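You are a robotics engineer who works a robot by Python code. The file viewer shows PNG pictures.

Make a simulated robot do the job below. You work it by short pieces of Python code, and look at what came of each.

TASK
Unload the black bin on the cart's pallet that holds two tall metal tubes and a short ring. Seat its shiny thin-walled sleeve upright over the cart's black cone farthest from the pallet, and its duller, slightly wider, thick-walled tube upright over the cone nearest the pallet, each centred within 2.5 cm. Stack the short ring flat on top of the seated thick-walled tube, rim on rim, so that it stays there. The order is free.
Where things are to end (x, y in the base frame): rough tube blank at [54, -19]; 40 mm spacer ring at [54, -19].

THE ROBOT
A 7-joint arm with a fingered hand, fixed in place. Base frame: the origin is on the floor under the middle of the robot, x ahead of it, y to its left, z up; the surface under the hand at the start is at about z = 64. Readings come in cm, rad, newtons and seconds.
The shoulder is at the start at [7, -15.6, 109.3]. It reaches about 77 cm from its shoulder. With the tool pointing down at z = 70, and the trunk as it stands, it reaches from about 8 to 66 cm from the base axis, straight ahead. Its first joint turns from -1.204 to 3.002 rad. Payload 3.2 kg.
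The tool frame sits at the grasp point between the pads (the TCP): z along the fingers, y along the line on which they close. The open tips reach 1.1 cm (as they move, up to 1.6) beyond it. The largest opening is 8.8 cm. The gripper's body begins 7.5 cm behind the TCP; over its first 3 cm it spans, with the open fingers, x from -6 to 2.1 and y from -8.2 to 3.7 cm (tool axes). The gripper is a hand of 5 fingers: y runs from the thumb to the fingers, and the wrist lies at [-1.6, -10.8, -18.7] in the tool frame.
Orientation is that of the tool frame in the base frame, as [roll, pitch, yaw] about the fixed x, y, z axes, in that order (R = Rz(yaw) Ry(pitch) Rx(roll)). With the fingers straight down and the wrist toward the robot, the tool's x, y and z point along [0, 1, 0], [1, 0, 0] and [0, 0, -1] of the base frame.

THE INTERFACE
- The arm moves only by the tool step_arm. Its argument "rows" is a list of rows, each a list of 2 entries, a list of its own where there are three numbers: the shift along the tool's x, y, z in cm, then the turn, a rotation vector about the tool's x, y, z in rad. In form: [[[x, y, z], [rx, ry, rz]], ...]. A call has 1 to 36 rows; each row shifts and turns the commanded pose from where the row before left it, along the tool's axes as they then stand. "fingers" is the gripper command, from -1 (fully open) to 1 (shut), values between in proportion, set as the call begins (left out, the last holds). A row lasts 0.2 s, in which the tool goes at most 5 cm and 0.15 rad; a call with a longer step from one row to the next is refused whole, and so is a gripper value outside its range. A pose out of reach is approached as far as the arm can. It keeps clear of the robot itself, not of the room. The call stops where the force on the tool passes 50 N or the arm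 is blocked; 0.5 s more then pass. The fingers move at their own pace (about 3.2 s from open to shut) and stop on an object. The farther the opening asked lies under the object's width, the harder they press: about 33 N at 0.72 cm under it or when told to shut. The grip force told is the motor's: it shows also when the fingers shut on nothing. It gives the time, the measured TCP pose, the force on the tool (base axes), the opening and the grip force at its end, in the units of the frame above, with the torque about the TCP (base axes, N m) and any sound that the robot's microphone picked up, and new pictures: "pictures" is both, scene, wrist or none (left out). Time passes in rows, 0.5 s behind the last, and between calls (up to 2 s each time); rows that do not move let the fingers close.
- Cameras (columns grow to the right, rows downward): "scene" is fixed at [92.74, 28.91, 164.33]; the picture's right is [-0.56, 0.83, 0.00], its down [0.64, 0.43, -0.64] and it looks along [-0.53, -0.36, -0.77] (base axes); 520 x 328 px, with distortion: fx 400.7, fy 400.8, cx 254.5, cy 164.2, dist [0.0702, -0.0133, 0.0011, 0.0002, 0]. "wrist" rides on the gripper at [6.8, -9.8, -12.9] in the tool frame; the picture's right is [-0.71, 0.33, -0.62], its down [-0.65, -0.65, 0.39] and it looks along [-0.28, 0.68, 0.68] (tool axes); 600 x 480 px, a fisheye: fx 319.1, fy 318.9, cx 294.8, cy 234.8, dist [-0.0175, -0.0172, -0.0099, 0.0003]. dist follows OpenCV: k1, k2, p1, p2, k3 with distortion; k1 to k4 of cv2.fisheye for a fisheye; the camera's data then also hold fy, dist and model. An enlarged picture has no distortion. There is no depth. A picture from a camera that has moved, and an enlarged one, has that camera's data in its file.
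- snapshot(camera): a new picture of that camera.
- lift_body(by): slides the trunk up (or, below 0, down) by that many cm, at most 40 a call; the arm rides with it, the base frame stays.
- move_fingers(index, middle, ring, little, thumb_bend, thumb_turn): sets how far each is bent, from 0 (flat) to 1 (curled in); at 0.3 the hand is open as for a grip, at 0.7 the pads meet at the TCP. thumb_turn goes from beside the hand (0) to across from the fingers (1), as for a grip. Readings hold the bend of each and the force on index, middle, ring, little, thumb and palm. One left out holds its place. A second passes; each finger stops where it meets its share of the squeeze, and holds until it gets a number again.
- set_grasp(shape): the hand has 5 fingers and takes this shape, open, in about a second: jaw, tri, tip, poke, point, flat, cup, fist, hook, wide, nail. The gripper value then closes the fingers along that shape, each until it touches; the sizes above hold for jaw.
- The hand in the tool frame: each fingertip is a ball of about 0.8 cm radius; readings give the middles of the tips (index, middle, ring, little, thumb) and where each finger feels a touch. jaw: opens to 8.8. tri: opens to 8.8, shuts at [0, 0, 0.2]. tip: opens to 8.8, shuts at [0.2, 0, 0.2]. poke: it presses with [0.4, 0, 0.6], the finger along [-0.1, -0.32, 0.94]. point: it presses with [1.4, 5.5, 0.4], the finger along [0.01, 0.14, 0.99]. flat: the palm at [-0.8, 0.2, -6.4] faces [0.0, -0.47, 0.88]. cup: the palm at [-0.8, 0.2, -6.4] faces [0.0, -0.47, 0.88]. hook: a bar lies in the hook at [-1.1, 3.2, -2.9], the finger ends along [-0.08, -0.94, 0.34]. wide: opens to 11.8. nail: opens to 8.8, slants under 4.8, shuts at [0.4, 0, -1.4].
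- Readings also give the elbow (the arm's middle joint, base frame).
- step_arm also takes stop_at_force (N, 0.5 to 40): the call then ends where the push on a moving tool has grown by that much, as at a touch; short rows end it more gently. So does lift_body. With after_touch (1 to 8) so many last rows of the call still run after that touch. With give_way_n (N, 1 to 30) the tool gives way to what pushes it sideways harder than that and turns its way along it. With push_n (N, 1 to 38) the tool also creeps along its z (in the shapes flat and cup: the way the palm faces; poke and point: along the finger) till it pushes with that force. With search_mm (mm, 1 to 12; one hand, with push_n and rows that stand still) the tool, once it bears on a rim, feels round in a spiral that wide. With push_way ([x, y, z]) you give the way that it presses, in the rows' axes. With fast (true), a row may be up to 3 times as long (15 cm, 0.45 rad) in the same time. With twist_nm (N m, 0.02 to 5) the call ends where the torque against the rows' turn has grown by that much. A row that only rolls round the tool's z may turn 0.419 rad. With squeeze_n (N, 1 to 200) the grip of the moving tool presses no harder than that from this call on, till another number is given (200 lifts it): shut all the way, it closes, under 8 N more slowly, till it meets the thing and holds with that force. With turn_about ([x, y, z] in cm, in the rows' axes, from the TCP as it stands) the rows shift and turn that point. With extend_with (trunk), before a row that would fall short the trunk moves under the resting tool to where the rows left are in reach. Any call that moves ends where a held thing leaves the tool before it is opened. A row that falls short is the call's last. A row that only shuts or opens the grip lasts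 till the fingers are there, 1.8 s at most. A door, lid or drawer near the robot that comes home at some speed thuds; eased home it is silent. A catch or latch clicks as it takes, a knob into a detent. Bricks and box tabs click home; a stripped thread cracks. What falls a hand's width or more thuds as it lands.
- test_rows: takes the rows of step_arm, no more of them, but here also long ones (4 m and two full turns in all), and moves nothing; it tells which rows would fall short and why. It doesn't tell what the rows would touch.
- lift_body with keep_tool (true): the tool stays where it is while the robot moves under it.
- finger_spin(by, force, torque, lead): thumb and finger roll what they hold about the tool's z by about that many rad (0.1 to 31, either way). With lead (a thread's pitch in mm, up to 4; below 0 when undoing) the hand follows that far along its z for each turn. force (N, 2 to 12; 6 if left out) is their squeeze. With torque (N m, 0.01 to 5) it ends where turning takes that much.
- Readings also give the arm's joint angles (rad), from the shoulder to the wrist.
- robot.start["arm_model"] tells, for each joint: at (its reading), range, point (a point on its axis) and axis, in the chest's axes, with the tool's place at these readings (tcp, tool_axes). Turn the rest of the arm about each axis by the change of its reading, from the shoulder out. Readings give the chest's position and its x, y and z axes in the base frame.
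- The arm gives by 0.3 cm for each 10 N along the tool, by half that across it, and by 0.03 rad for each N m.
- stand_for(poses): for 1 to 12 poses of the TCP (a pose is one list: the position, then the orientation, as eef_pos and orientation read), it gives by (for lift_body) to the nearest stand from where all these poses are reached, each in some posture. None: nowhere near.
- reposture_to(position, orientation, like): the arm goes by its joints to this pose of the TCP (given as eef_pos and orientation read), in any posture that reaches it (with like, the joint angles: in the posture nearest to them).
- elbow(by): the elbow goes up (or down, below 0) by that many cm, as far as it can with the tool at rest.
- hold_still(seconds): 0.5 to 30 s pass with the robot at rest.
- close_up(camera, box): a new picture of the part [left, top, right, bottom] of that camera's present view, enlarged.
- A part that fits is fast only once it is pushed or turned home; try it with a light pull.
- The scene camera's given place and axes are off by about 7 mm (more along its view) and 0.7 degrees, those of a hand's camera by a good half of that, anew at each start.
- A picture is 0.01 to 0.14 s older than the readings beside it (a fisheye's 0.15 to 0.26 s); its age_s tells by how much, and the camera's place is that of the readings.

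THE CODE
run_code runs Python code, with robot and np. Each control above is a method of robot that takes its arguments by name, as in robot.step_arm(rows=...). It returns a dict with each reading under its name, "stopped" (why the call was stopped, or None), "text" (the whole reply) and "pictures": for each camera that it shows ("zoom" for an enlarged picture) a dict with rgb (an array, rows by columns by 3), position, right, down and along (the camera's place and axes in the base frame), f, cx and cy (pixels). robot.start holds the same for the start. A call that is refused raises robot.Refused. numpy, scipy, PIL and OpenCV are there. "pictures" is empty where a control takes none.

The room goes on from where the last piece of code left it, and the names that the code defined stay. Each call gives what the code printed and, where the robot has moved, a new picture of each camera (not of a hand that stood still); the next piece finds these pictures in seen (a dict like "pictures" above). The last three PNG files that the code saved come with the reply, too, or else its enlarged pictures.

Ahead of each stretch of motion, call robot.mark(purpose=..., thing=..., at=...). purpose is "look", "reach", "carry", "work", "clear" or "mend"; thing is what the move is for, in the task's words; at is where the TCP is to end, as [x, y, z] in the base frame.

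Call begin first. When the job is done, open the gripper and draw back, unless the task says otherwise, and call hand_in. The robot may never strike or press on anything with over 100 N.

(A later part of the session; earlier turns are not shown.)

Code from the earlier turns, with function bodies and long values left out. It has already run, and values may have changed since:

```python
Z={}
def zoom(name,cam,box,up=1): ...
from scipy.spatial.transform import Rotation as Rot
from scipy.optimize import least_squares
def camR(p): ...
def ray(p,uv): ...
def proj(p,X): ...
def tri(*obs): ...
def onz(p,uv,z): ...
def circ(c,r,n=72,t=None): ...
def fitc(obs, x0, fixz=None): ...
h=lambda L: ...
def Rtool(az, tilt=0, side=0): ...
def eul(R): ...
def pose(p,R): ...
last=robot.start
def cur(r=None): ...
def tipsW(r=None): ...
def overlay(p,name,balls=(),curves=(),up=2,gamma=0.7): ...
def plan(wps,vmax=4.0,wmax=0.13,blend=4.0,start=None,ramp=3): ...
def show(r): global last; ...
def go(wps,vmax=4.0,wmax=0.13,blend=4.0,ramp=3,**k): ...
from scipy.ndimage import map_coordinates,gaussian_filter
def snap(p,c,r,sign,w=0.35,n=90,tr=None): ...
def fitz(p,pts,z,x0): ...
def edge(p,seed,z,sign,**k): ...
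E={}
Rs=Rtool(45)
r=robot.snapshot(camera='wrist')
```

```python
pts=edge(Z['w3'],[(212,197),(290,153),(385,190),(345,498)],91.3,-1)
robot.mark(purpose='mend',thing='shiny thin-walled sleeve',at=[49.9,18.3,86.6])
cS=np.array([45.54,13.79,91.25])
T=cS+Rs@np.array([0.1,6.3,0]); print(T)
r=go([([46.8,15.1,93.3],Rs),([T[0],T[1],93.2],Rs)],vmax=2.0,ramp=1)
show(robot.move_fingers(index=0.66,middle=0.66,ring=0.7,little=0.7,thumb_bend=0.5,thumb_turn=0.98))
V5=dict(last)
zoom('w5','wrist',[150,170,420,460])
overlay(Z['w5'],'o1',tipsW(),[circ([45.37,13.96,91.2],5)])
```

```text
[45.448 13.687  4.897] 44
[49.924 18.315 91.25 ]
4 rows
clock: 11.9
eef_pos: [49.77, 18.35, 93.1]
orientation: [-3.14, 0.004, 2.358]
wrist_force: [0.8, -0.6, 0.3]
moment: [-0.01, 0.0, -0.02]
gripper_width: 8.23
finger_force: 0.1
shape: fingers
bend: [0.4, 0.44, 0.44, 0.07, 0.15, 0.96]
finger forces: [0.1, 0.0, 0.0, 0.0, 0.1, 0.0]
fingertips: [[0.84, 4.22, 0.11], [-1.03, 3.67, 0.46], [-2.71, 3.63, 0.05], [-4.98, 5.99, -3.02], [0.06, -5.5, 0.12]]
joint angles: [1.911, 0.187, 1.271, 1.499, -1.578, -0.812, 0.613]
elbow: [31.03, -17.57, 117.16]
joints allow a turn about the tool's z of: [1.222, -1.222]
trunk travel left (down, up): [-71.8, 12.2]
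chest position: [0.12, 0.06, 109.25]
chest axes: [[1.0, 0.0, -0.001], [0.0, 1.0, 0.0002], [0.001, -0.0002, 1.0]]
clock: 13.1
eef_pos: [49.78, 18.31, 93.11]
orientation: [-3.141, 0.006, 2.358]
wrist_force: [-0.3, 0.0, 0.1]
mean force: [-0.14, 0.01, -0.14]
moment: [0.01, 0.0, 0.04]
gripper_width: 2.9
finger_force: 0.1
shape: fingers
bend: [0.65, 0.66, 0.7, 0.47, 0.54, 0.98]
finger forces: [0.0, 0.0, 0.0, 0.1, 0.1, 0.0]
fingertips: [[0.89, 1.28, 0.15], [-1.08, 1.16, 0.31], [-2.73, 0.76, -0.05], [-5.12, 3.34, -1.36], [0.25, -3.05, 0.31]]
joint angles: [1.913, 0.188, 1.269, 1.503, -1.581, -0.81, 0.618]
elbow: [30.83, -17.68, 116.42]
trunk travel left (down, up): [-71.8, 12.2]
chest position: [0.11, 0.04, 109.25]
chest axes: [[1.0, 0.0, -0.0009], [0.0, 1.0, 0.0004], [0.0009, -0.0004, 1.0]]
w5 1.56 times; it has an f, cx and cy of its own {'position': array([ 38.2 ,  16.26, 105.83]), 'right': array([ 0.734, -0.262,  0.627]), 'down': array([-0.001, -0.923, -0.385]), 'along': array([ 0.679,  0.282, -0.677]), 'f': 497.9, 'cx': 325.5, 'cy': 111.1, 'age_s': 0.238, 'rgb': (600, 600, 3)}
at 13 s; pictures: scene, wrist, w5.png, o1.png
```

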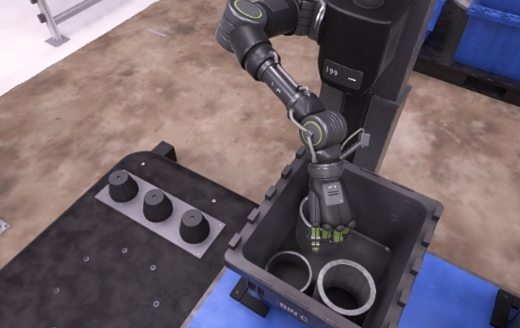

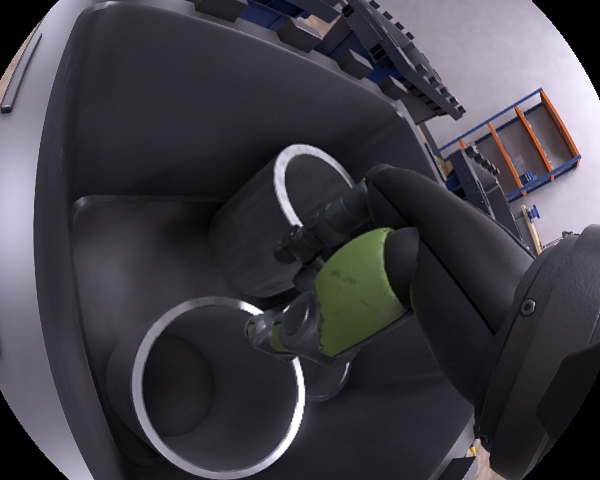

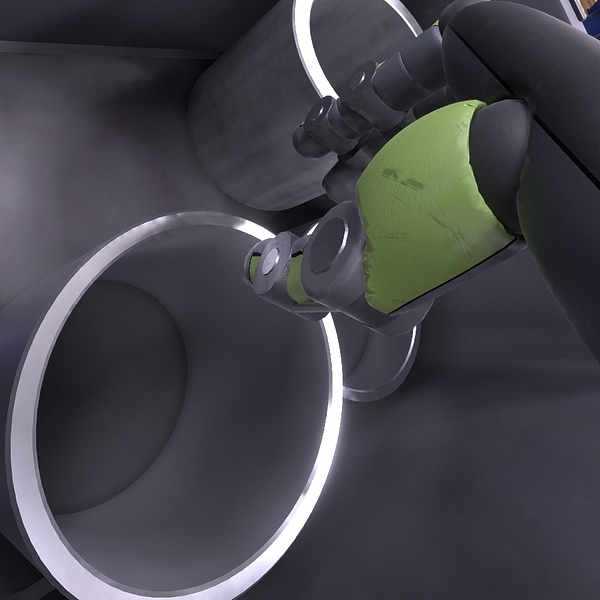

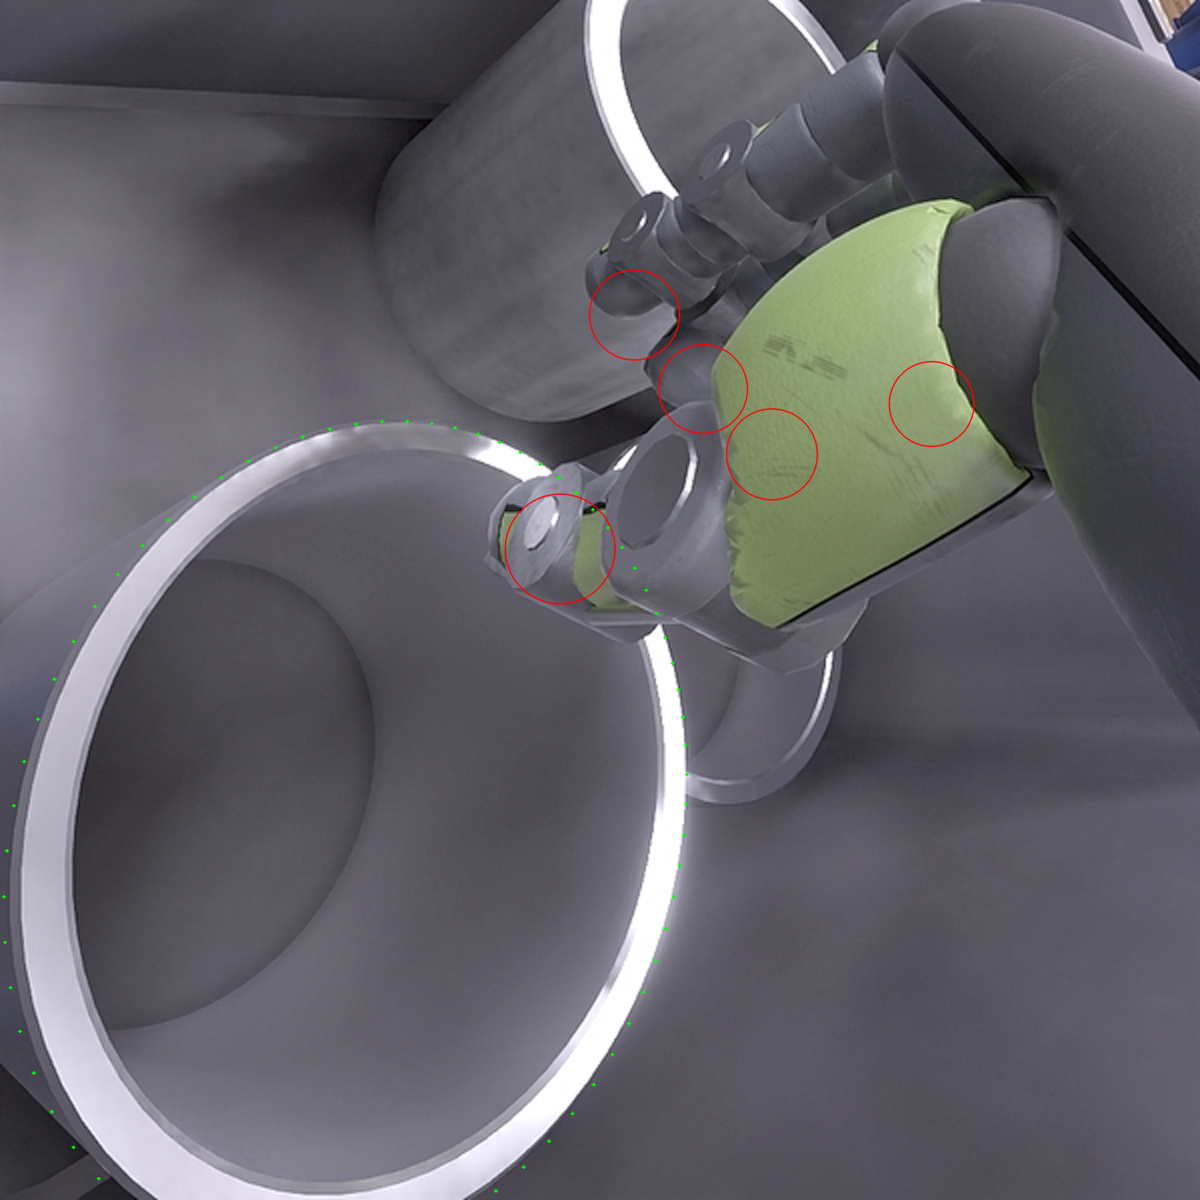

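```python
def toolpt(p,uv,r,z):
    P,R=cur(r); o=(p['position']-P)@R-np.array([0.27,0,0]); d=ray(p,uv)@R; return o+d*(z-o[2])/d[2]
for z in (-4.6,-4.3): print('MCP',toolpt(Z['w5'],h((658,490)),V5,z))
print('IP',toolpt(Z['w5'],h((540,523)),V5,-1.5))
print('PIP',toolpt(Z['w5'],h((715,160)),V5,-3.2),'DIP',toolpt(Z['w5'],h((635,225)),V5,-1.1))
r=go([([49.92,18.31,86.6],Rs)],vmax=0.5,ramp=0,stop_at_force=5)
V6=dict(last)
zoom('w6','wrist',[130,190,420,480])
```

```text
MCP [ 1.629 -4.334 -4.6  ]
MCP [ 1.453 -4.139 -4.3  ]
IP [ 1.284 -3.845 -1.5  ]
PIP [ 2.017  1.906 -3.2  ] DIP [ 1.885  1.731 -1.1  ]
14 rows
clock: 16.4
eef_pos: [50.05, 18.54, 86.54]
orientation: [3.139, -0.004, 2.355]
wrist_force: [-0.3, -0.2, 0.1]
moment: [-0.03, -0.02, -0.03]
gripper_width: 2.91
finger_force: 0.0
shape: fingers
bend: [0.66, 0.66, 0.7, 0.7, 0.55, 0.98]
finger forces: [0.2, 0.0, 0.1, 0.0, 0.0, 0.1]
fingertips: [[0.89, 1.28, 0.15], [-1.08, 1.16, 0.31], [-2.73, 0.76, -0.05], [-4.44, 0.99, -1.12], [0.25, -3.05, 0.31]]
joint angles: [1.81, 0.155, 1.178, 1.485, -1.709, -0.695, 0.7]
elbow: [31.69, -17.0, 113.92]
joints allow a turn about the tool's z of: [1.396, -1.222]
trunk travel left (down, up): [-71.8, 12.2]
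chest position: [0.12, 0.04, 109.26]
chest axes: [[1.0, 0.0, -0.001], [0.0, 1.0, 0.0003], [0.001, -0.0003, 1.0]]
w6 1.38 times; it has an f, cx and cy of its own {'position': array([38.28, 16.2 , 99.34]), 'right': array([ 0.738, -0.267,  0.619]), 'down': array([-0.004, -0.92 , -0.392]), 'along': array([ 0.674,  0.286, -0.68 ]), 'f': 440.3, 'cx': 353.1, 'cy': 71.3, 'age_s': 0.216, 'rgb': (600, 600, 3)}
at 16 s; pictures: scene, wrist, w6.png
```

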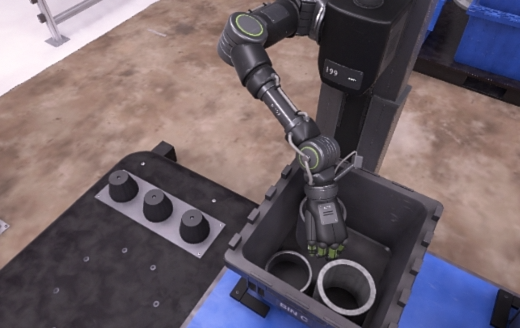

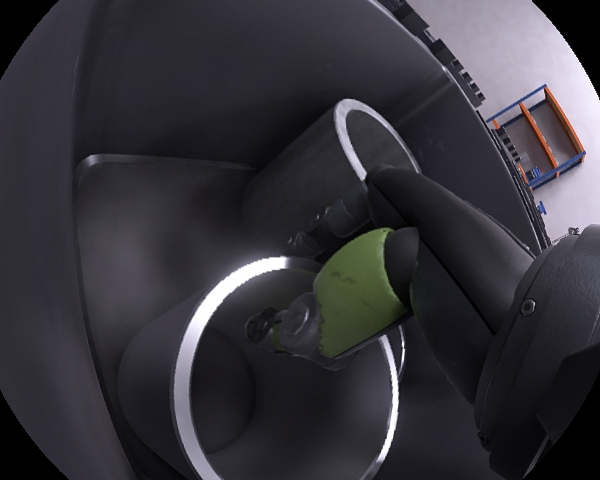

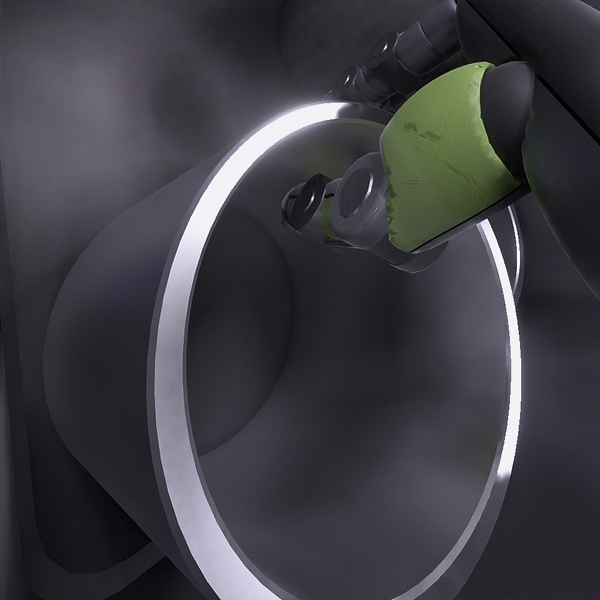

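```python
show(robot.move_fingers(index=1.0,middle=1.0,ring=1.0,thumb_bend=0.8))
zoom('w7','wrist',[130,190,420,480])
```

```text
clock: 17.7
eef_pos: [50.06, 18.56, 86.53]
orientation: [3.138, -0.005, 2.36]
wrist_force: [-0.3, 0.2, 0.8]
mean force: [-0.33, -0.86, 0.2]
moment: [-0.01, -0.11, -0.1]
gripper_width: 0.55
finger_force: 28.2
shape: fingers
bend: [0.73, 0.76, 0.82, 0.7, 0.7, 1.0]
finger forces: [13.3, 13.2, 1.6, 0.0, 28.6, 0.1]
fingertips: [[0.97, 0.46, -0.21], [-1.07, -0.29, -0.51], [-2.74, -1.55, -1.94], [-4.44, 0.99, -1.12], [0.31, -1.37, 0.41]]
touch: [[1.11, -0.1, -0.14], [-0.72, -0.66, 0.06], [-2.19, -2.09, -1.25], -, [0.01, -0.92, 0.4]]
joint angles: [1.81, 0.157, 1.176, 1.487, -1.712, -0.691, 0.703]
elbow: [31.69, -17.0, 113.92]
trunk travel left (down, up): [-71.8, 12.2]
chest position: [0.13, 0.04, 109.26]
chest axes: [[1.0, 0.0, -0.0011], [0.0, 1.0, 0.0004], [0.0011, -0.0004, 1.0]]
w7 1.38 times; it has an f, cx and cy of its own {'position': array([38.22, 16.29, 99.46]), 'right': array([ 0.736, -0.27 ,  0.621]), 'down': array([-0.003, -0.919, -0.395]), 'along': array([ 0.677,  0.289, -0.677]), 'f': 440.3, 'cx': 353.1, 'cy': 71.3, 'age_s': 0.221, 'rgb': (600, 600, 3)}
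at 18 s; pictures: scene, wrist, w7.png
```

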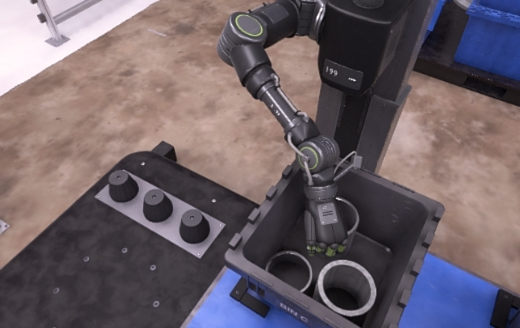

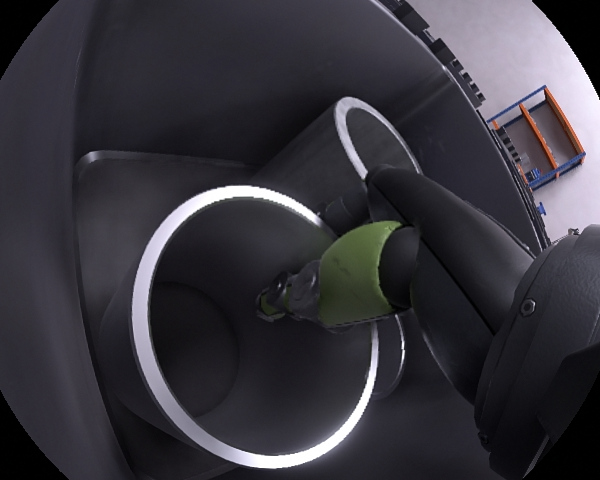

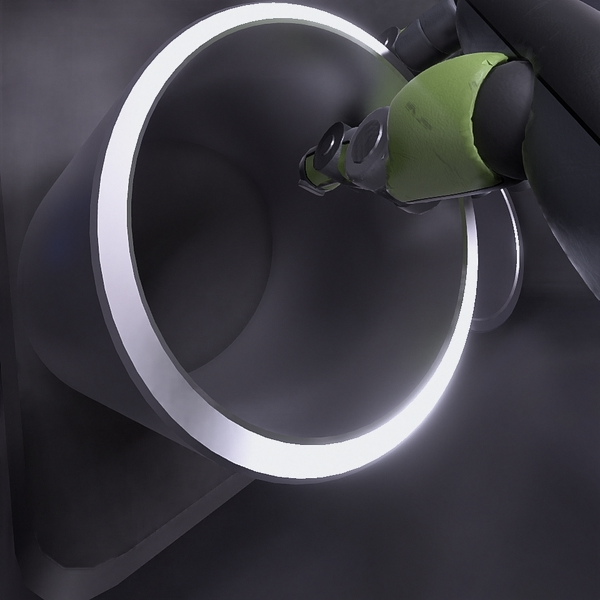

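```python
def cyl(x,r,d,t):
    Rm=Rot.from_rotvec([x[3],x[4],0]).as_matrix()
    return x[:3]+np.c_[r*np.cos(t),r*np.sin(t),-d*np.ones(len(t))]@Rm.T
def cylres(x,p,pts,r,d):
    n=Rot.from_rotvec([x[3],x[4],0]).as_matrix()[:,2]; c=x[:3]-d*n; D=np.atleast_2d(ray(p,pts))
    X=p['position']+D*(((c-p['position'])@n)/(D@n))[:,None]; return np.linalg.norm(X-c,axis=1)-r
def fitcyl(obs,x0):
    r=least_squares(lambda x:np.concatenate([cylres(x,*o) for o in obs]),x0,loss='cauchy',f_scale=0.05)
    return r.x,np.median(abs(r.fun))
def snap3(p,x,r,d,sign,w=0.2,n=120):
    g=gaussian_filter(p['rgb'].astype(float).mean(2),0.7); out=[]; dr=np.linspace(-w,w,57)
    for t in np.linspace(0,2*np.pi,n,endpoint=False):
        u=proj(p,cyl(x,r+dr,d,np.full(57,t)))
        if u.min()<1 or u[:,0].max()>g.shape[1]-2 or u[:,1].max()>g.shape[0]-2: continue
        v=np.gradient(gaussian_filter(map_coordinates(g,[u[:,1],u[:,0]],order=1),2))*sign; i=v.argmax()
        if 2<i<54: out.append(np.r_[u[i],v[i]])
    out=np.array(out); return out[out[:,2]>0.3*np.median(out[:,2]),:2]
TT=np.linspace(0,2*np.pi,72,endpoint=False)
BIAS=np.array([0.28,0,0])
def rep(x,H,r=None):
    P,R=cur(r); n=Rot.from_rotvec([x[3],x[4],0]).as_matrix()[:,2]; c=x[:3]-R@BIAS
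    print('top',c,'axis',n,'tilt deg',np.degrees(np.arccos(n[2])).round(1),'bottom',c-H*n,'| tool: top',(c-P)@R,'axis',n@R)
    return (c-P)@R,n@R
def held(p,x,ro,ri,H,name='o1',Ro=None):
    for w in (0.3,0.18):
        x,e=fitcyl([(p,snap3(p,x,ro,0,-1,w),ro,0),(p,snap3(p,x,ri,0,1,w),ri,0)],x)
    print('res',e); overlay(p,name,(),[cyl(x,ro,0,TT),cyl(x,ri-0.1,H,TT),cyl(x,ro+0.1,H,TT)],gamma=0.55); return x
x6,e=fitcyl([(Z['w6'],[(155,390),(190,220),(330,101),(521,380),(200,560),(470,570)],4.9,0)],np.array([45.4,14,91.2,0,0]))
x6=held(Z['w6'],x6,4.9,4.49,11,'o2'); rep(x6,11,V6)
x7,e=fitcyl([(Z['w7'],[(98,230),(140,80),(268,2),(477,260),(310,478),(150,400),(430,420)],4.9,0)],np.array([45.4,14,91.2,0,0]))
x7=held(Z['w7'],x7,4.9,4.49,11); IH=rep(x7,11)
```

```text
res 0.010105312086953866
top [45.593 13.719 91.067] axis [ 0.002 -0.004  1.   ] tilt deg 0.3 bottom [45.573 13.765 80.067] | tool: top [-0.247 -6.548 -4.545] axis [-0.     0.001 -1.   ]
res 0.018731355649608705
top [43.269 16.465 90.223] axis [ 0.914  0.061 -0.401] tilt deg 113.6 bottom [33.213 15.792 94.63 ] | tool: top [ 3.363 -6.258 -3.698] axis [-0.608  0.686  0.4  ]
at 18 s; pictures: o2.png, o1.png
```

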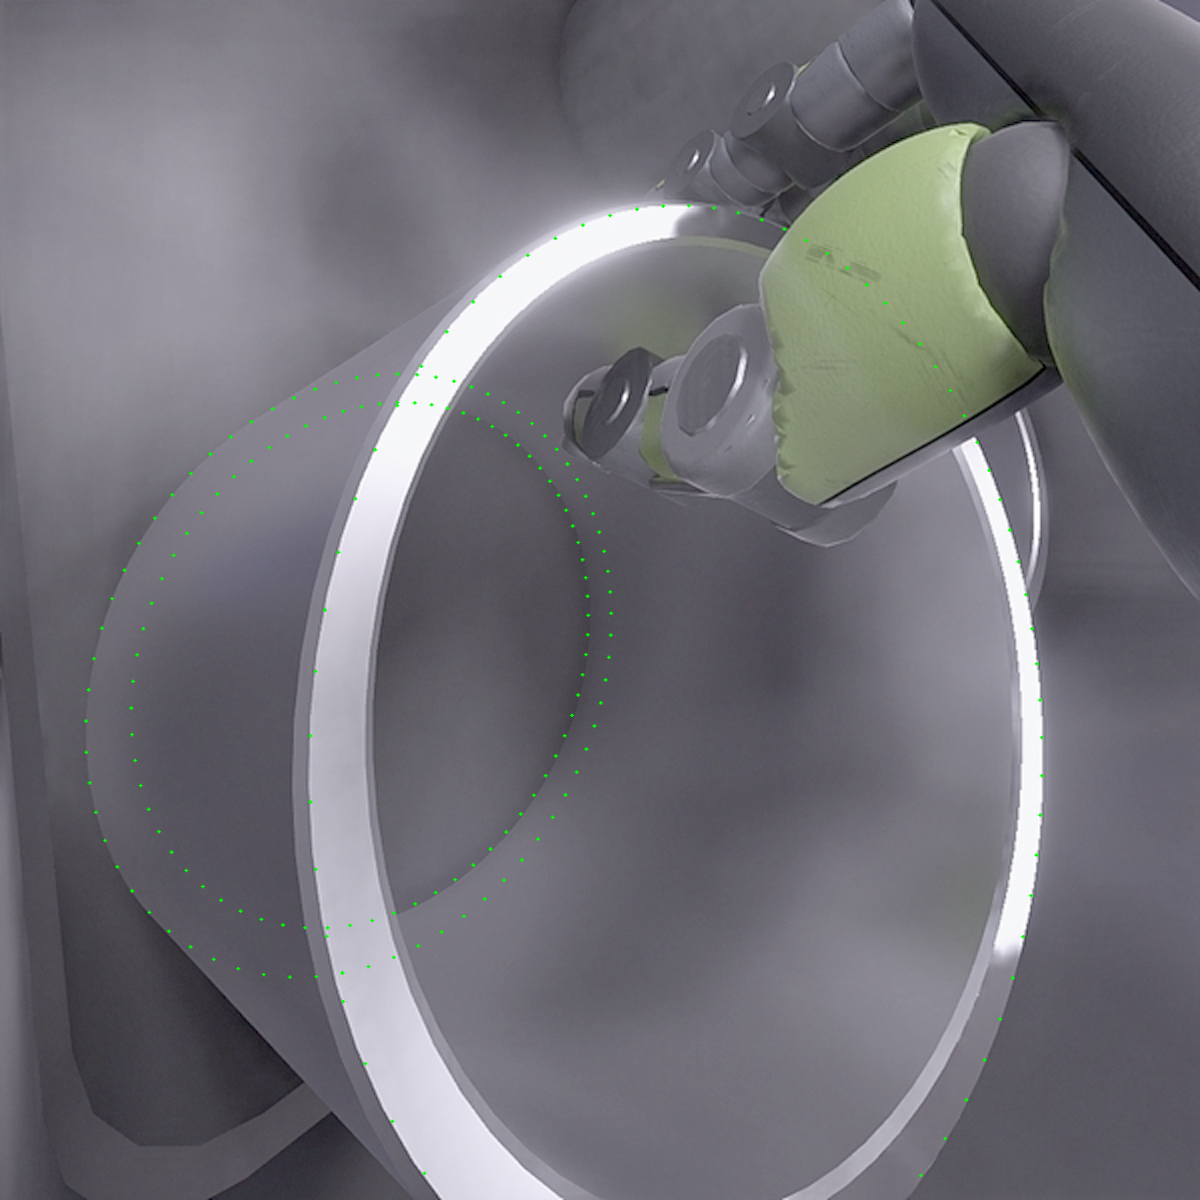

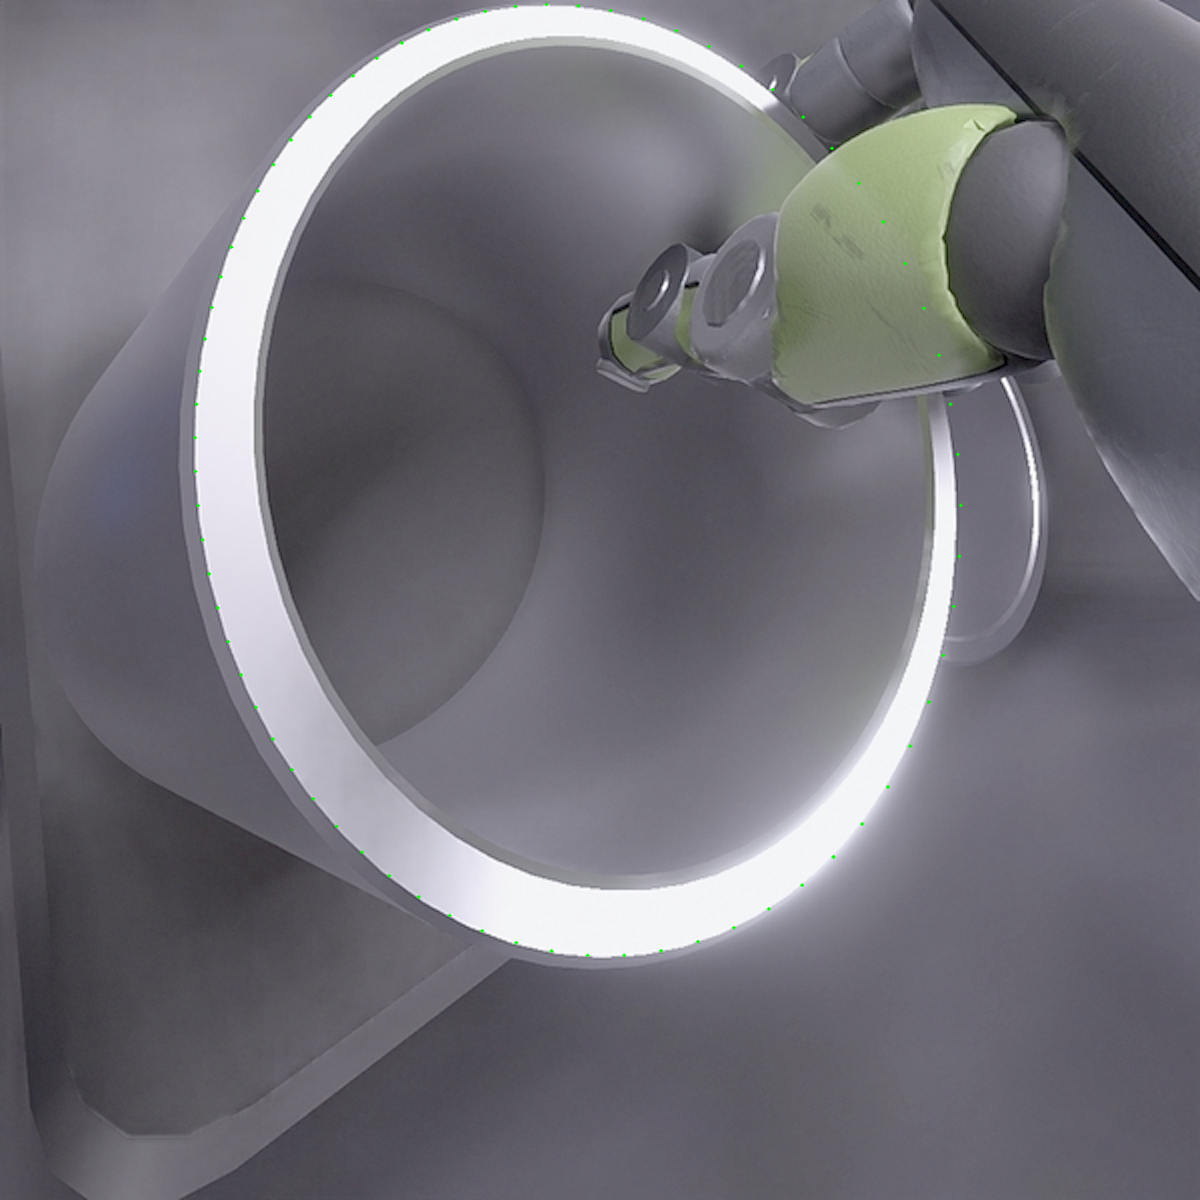

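```python
def seed(p,pts,r,x0):
    rr=least_squares(lambda x:np.r_[cylres(x,p,pts,r,0),0.5*(x[3:]-x0[3:])],x0,bounds=([-np.inf]*3+[-.7,-.7],[np.inf]*3+[.7,.7])); return rr.x
x7=seed(Z['w7'],[(98,230),(140,80),(268,2),(477,260),(310,478),(150,400),(430,420)],4.9,np.array([45.8,15.5,91.5,0,0]))
x7=held(Z['w7'],x7,4.9,4.49,11); IH=rep(x7,11)
def guess(IH,r=None):
    P,R=cur(r); c=P+R@(IH[0]+BIAS); n=R@IH[1]; a=np.cross([0,0,1],n); a=a/max(np.linalg.norm(a),1e-9)*np.arccos(np.clip(n[2],-1,1)); return np.r_[c,a[:2]]
robot.mark(purpose='carry',thing='shiny thin-walled sleeve',at=[60,-47.5,71])
r=go([([50.06,18.56,89.6],Rs)],vmax=1.0,ramp=1)
zoom('w8','wrist',[90,150,420,480])
x8=held(Z['w8'],guess(IH),4.9,4.49,11); IH8=rep(x8,11)
```

```text
res 0.006777229939932461
top [45.024 16.567 91.338] axis [-0.    -0.006  1.   ] tilt deg 0.3 bottom [45.025 16.631 80.339] | tool: top [ 2.195 -4.944 -4.815] axis [ 0.001 -0.001 -1.   ]
5 rows
clock: 20.2
eef_pos: [50.06, 18.28, 89.63]
orientation: [-3.14, 0.005, 2.349]
wrist_force: [0.2, 0.2, -5.4]
moment: [0.1, -0.28, 0.01]
gripper_width: 0.49
finger_force: 26.3
shape: fingers
bend: [0.74, 0.76, 0.83, 0.7, 0.69, 1.0]
finger forces: [10.5, 15.6, 0.8, 0.0, 26.3, 0.1]
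fingertips: [[0.95, 0.25, -0.22], [-1.07, -0.29, -0.51], [-2.73, -1.39, -2.04], [-4.44, 0.99, -1.12], [0.26, -1.52, 0.4]]
touch: [[1.06, -0.28, -0.24], [-0.74, -0.75, 0.13], [-2.2, -2.04, -1.37], -, [0.23, -0.96, -1.57]]
joint angles: [1.854, 0.176, 1.232, 1.506, -1.672, -0.764, 0.679]
elbow: [31.3, -17.34, 115.42]
joints allow a turn about the tool's z of: [1.222, -1.222]
trunk travel left (down, up): [-71.8, 12.2]
chest position: [0.17, -0.05, 109.26]
chest axes: [[1.0, 0.0, -0.0015], [0.0, 1.0, 0.0002], [0.0015, -0.0002, 1.0]]
w8 1.10 times; it has an f, cx and cy of its own {'position': array([ 38.2 ,  16.36, 102.46]), 'right': array([ 0.731, -0.267,  0.628]), 'down': array([-0.007, -0.923, -0.384]), 'along': array([ 0.683,  0.276, -0.676]), 'f': 352.4, 'cx': 402.4, 'cy': 115.9, 'age_s': 0.213, 'rgb': (600, 600, 3)}
res 0.015550367181262459
top [44.854 15.921 93.907] axis [-0.136 -0.162  0.977] tilt deg 12.2 bottom [46.349 17.707 83.156] | tool: top [ 1.954 -5.37  -4.278] axis [-0.025 -0.212 -0.977]
at 20 s; pictures: scene, wrist, w8.png, o1.png
```

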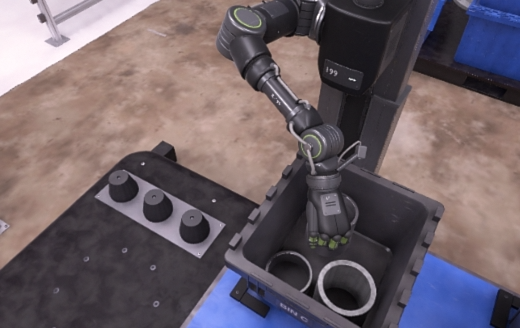

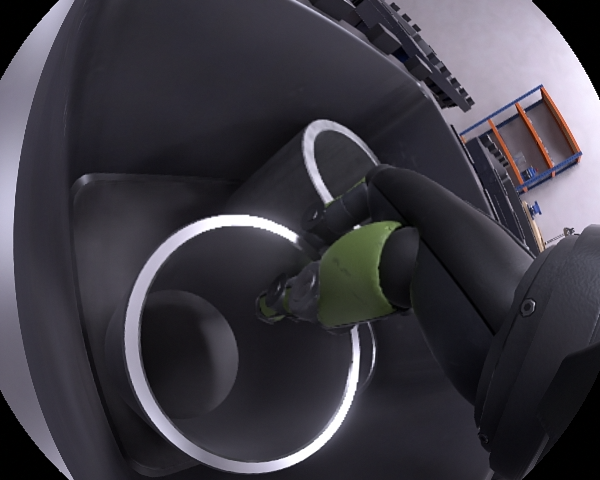

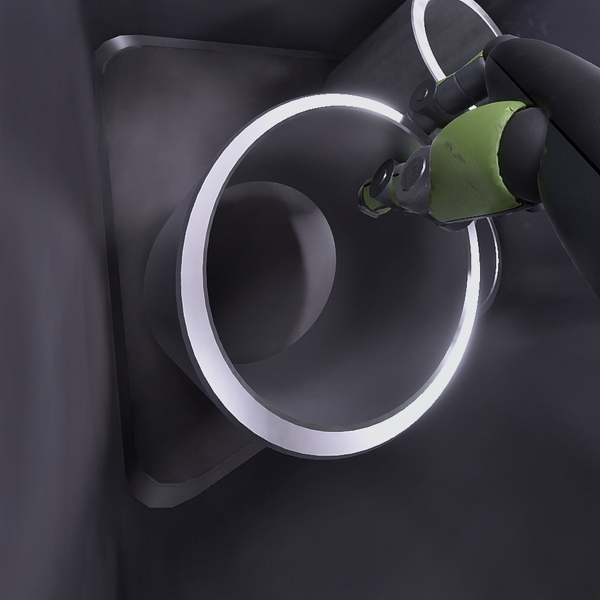

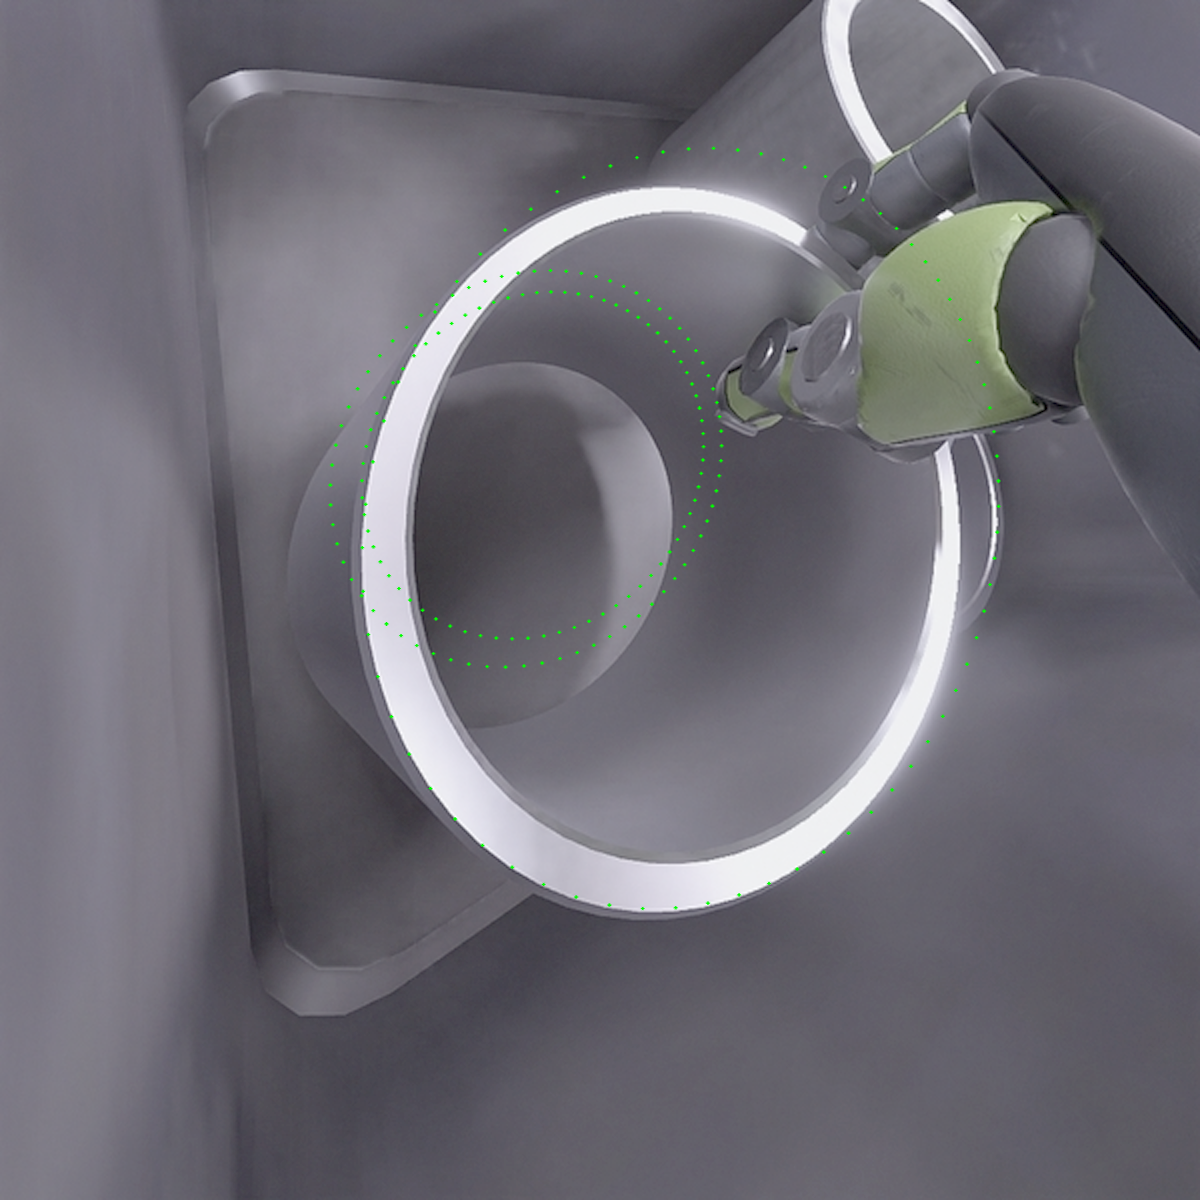

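```python
x8=seed(Z['w8'],[(181,270),(225,150),(333,93),(479,265),(330,456),(225,405),(440,395)],4.9,guess(IH))
x8=held(Z['w8'],x8,4.9,4.49,11); IH8=rep(x8,11)
def place_pose(IH,top,az,frac=1.0):
    R=Rtool(az); n=R@IH[1]; a=np.cross(n,[0,0,1]); a=a/np.linalg.norm(a)*np.arccos(n[2])*frac
    R=Rot.from_rotvec(a).as_matrix()@R; return np.array(top)-R@IH[0],R
WR=np.array([-1.6,-10.8,-18.7])
for az in (0,-20,-40,-60,-80,-100):
    p,R=place_pose(IH8,[55.9,-44.6,75.8],az); w=p+R@WR; p2,_=place_pose(IH8,[55.9,-44.6,85],az)
    print(az,p,'wrist',w,np.hypot(w[0]-7.1,w[1]+15.5).round(1),robot.stand_for(poses=[pose(p,R)])['text'],robot.stand_for(poses=[pose(p,R),pose(p2,R)])['text'])
```

```text
res 0.007782320196890957
top [44.981 15.928 93.02 ] axis [-0.053 -0.019  0.998] tilt deg 3.2 bottom [45.564 16.138 82.038] | tool: top [ 1.873 -5.274 -3.391] axis [ 0.019 -0.053 -0.998]
0 [ 60.987 -46.407  72.101] wrist [ 51.186 -48.361  91.311] 55.0 by: None by: None
-20 [ 60.062 -48.038  72.101] wrist [ 50.184 -46.522  91.311] 53.1 by: None by: None
-40 [ 58.635 -49.254  72.101] wrist [ 49.872 -44.452  91.311] 51.6 by: -20.0 by: -10.0
-60 [ 56.878 -49.909  72.101] wrist [ 50.286 -42.399  91.311] 50.9 by: -20.0 by: -10.0
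-80 [ 55.003 -49.923  72.101] wrist [ 51.377 -40.611  91.311] 50.9 by: -20.0 by: -10.0
-100 [ 53.237 -49.295  72.101] wrist [ 53.014 -39.305  91.311] 51.7 by: -20.0 by: -10.0
at 20 s; pictures: scene, wrist, o1.png
```

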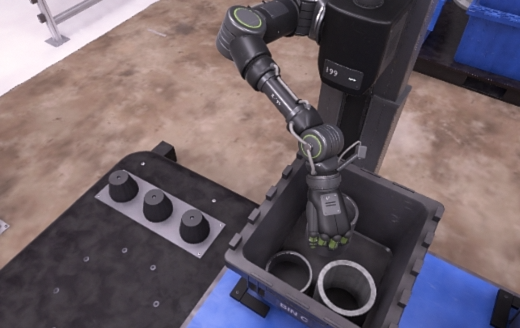

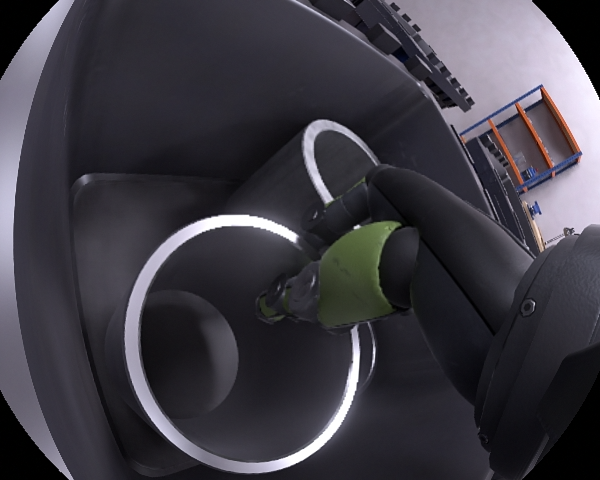

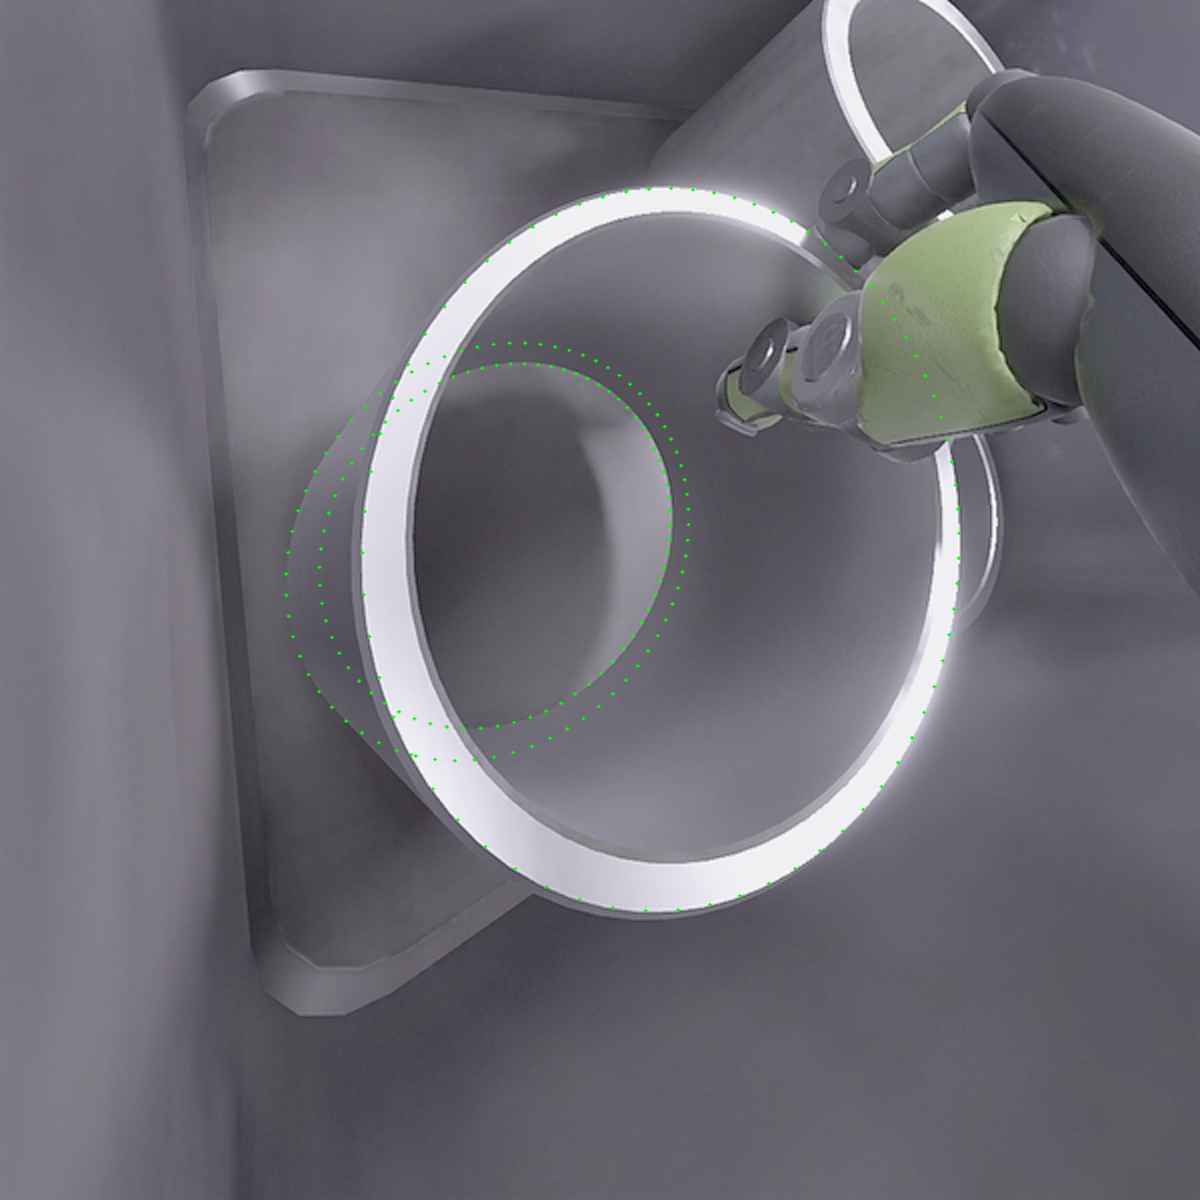

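```python
show(robot.hold_still(seconds=1.0))
zoom('w9','wrist',[90,150,420,480])
x9=held(Z['w9'],guess(IH8),4.9,4.49,11); IH9=rep(x9,11)
```

```text
clock: 21.2
eef_pos: [50.04, 18.27, 89.67]
orientation: [-3.14, 0.005, 2.349]
wrist_force: [-0.9, 0.4, -5.2]
mean force: [0.24, 0.35, -5.49]
moment: [0.11, -0.22, -0.01]
gripper_width: 0.49
finger_force: 26.6
shape: fingers
bend: [0.74, 0.76, 0.83, 0.7, 0.69, 1.0]
finger forces: [10.4, 15.7, 0.8, 0.0, 26.3, 0.0]
fingertips: [[0.95, 0.25, -0.22], [-1.07, -0.29, -0.51], [-2.73, -1.39, -2.04], [-4.44, 0.99, -1.12], [0.26, -1.52, 0.4]]
touch: [[0.99, -0.21, -0.21], [-0.71, -0.68, 0.08], [-2.21, -1.98, -1.4], -, [0.2, -1.0, -1.49]]
joint angles: [1.854, 0.175, 1.232, 1.504, -1.672, -0.764, 0.679]
elbow: [31.3, -17.34, 115.42]
trunk travel left (down, up): [-71.8, 12.2]
chest position: [0.18, -0.05, 109.26]
chest axes: [[1.0, 0.0, -0.0016], [0.0, 1.0, 0.0001], [0.0016, -0.0001, 1.0]]
w9 1.10 times; it has an f, cx and cy of its own {'position': array([ 38.22,  16.4 , 102.41]), 'right': array([ 0.731, -0.267,  0.628]), 'down': array([-0.007, -0.923, -0.384]), 'along': array([ 0.682,  0.277, -0.677]), 'f': 352.4, 'cx': 402.4, 'cy': 115.9, 'age_s': 0.216, 'rgb': (600, 600, 3)}
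res 0.007696921469070972
top [44.998 15.969 92.967] axis [-0.052 -0.019  0.998] tilt deg 3.2 bottom [45.573 16.174 81.984] | tool: top [ 1.884 -5.212 -3.298] axis [ 0.018 -0.052 -0.998]
at 21 s; pictures: scene, wrist, w9.png, o1.png
```

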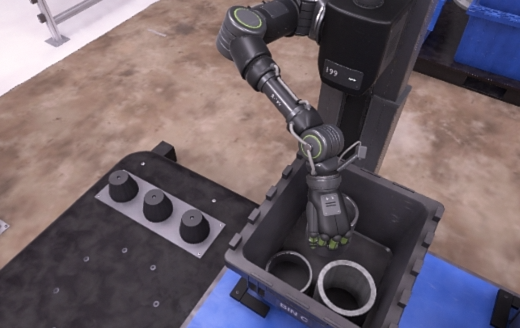

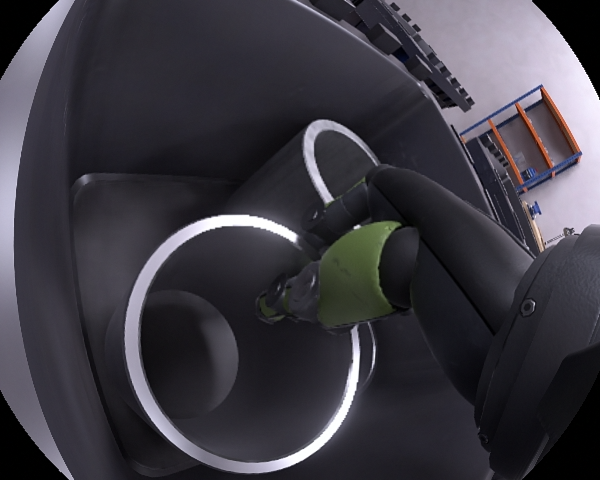

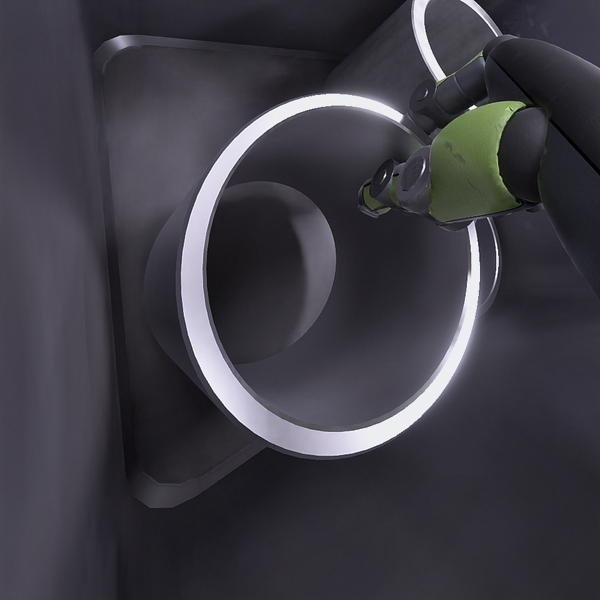

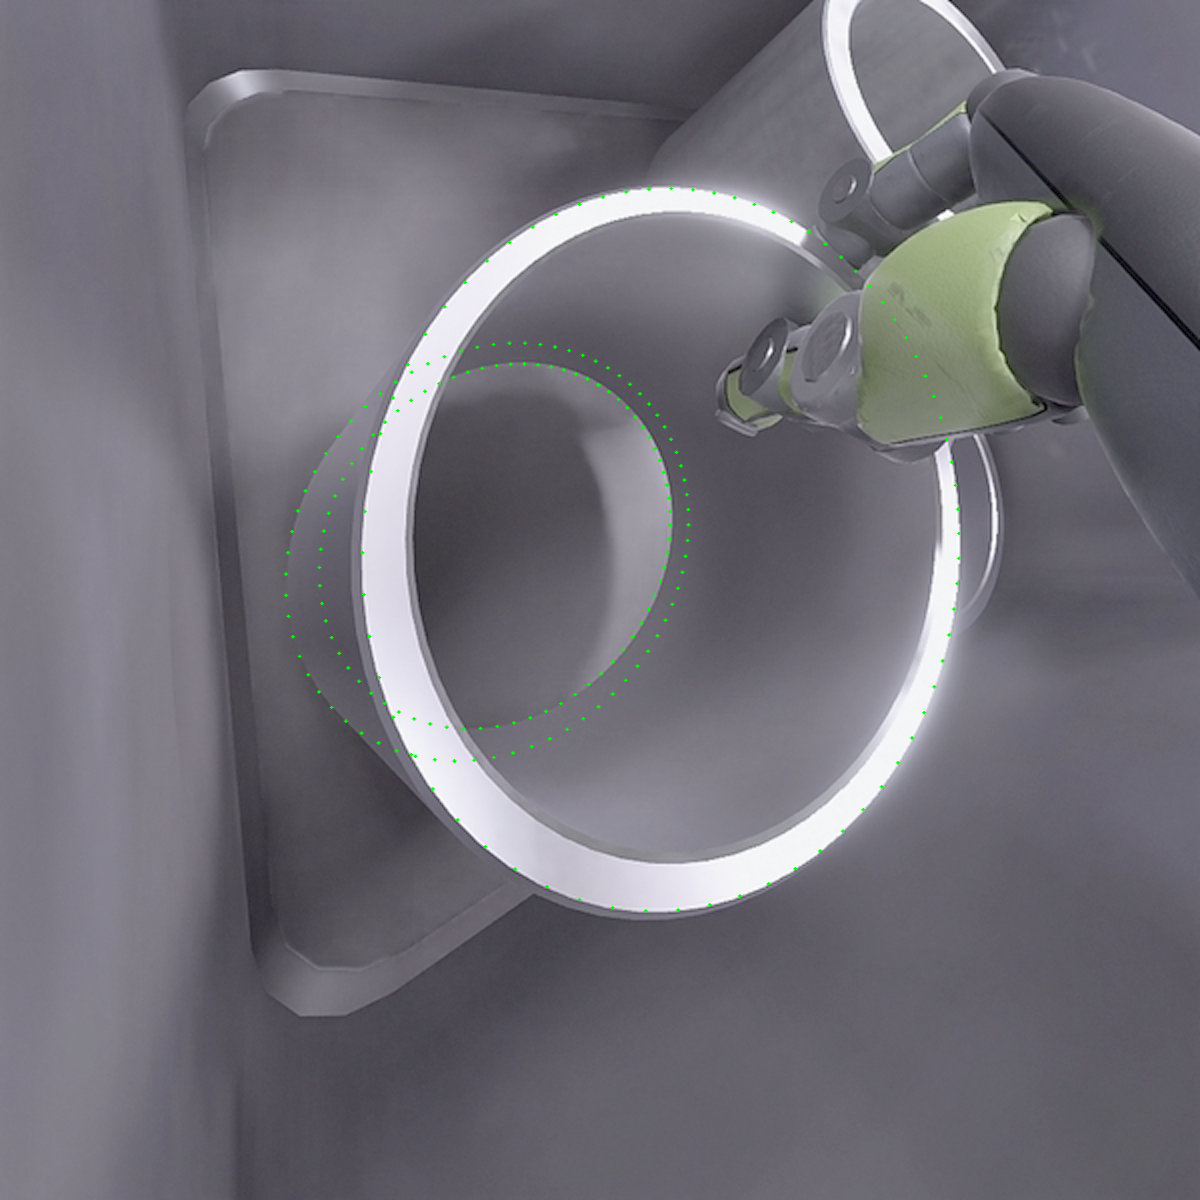

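```python
r=go([([50.1,18.4,94.5],Rs)],vmax=2.0,ramp=1)
zoom('w10','wrist',[90,150,420,480])
x10=held(Z['w10'],guess(IH9),4.9,4.49,11); IH10=rep(x10,11)
```

```text
4 rows
clock: 22.3
eef_pos: [50.2, 18.49, 94.47]
orientation: [-3.14, -0.003, 2.358]
wrist_force: [0.5, -0.3, -5.6]
moment: [0.12, -0.23, 0.01]
gripper_width: 0.5
finger_force: 26.1
shape: fingers
bend: [0.74, 0.76, 0.83, 0.7, 0.69, 1.0]
finger forces: [10.3, 15.7, 0.9, 0.0, 26.3, 0.0]
fingertips: [[0.95, 0.25, -0.22], [-1.07, -0.29, -0.51], [-2.73, -1.39, -2.04], [-4.44, 0.99, -1.12], [0.26, -1.52, 0.4]]
touch: [[1.0, -0.15, -0.18], [-0.71, -0.65, 0.13], [-2.21, -1.98, -1.34], -, [0.25, -1.05, -1.53]]
joint angles: [1.92, 0.183, 1.297, 1.473, -1.541, -0.838, 0.578]
elbow: [30.59, -17.15, 117.14]
joints allow a turn about the tool's z of: [1.222, -1.047]
trunk travel left (down, up): [-71.8, 12.2]
chest position: [0.17, -0.04, 109.26]
chest axes: [[1.0, 0.0, -0.0015], [0.0, 1.0, 0.0001], [0.0015, -0.0001, 1.0]]
w10 1.10 times; it has an f, cx and cy of its own {'position': array([ 38.49,  16.39, 107.38]), 'right': array([ 0.738, -0.265,  0.621]), 'down': array([-0.003, -0.921, -0.39 ]), 'along': array([ 0.675,  0.286, -0.68 ]), 'f': 352.4, 'cx': 402.4, 'cy': 115.9, 'age_s': 0.237, 'rgb': (600, 600, 3)}
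res 0.008343176351514714
top [45.205 16.058 97.885] axis [-0.044 -0.027  0.999] tilt deg 2.9 bottom [45.688 16.351 86.899] | tool: top [ 1.832 -5.254 -3.401] axis [ 0.015 -0.051 -0.999]
at 22 s; pictures: scene, wrist, w10.png, o1.png
```

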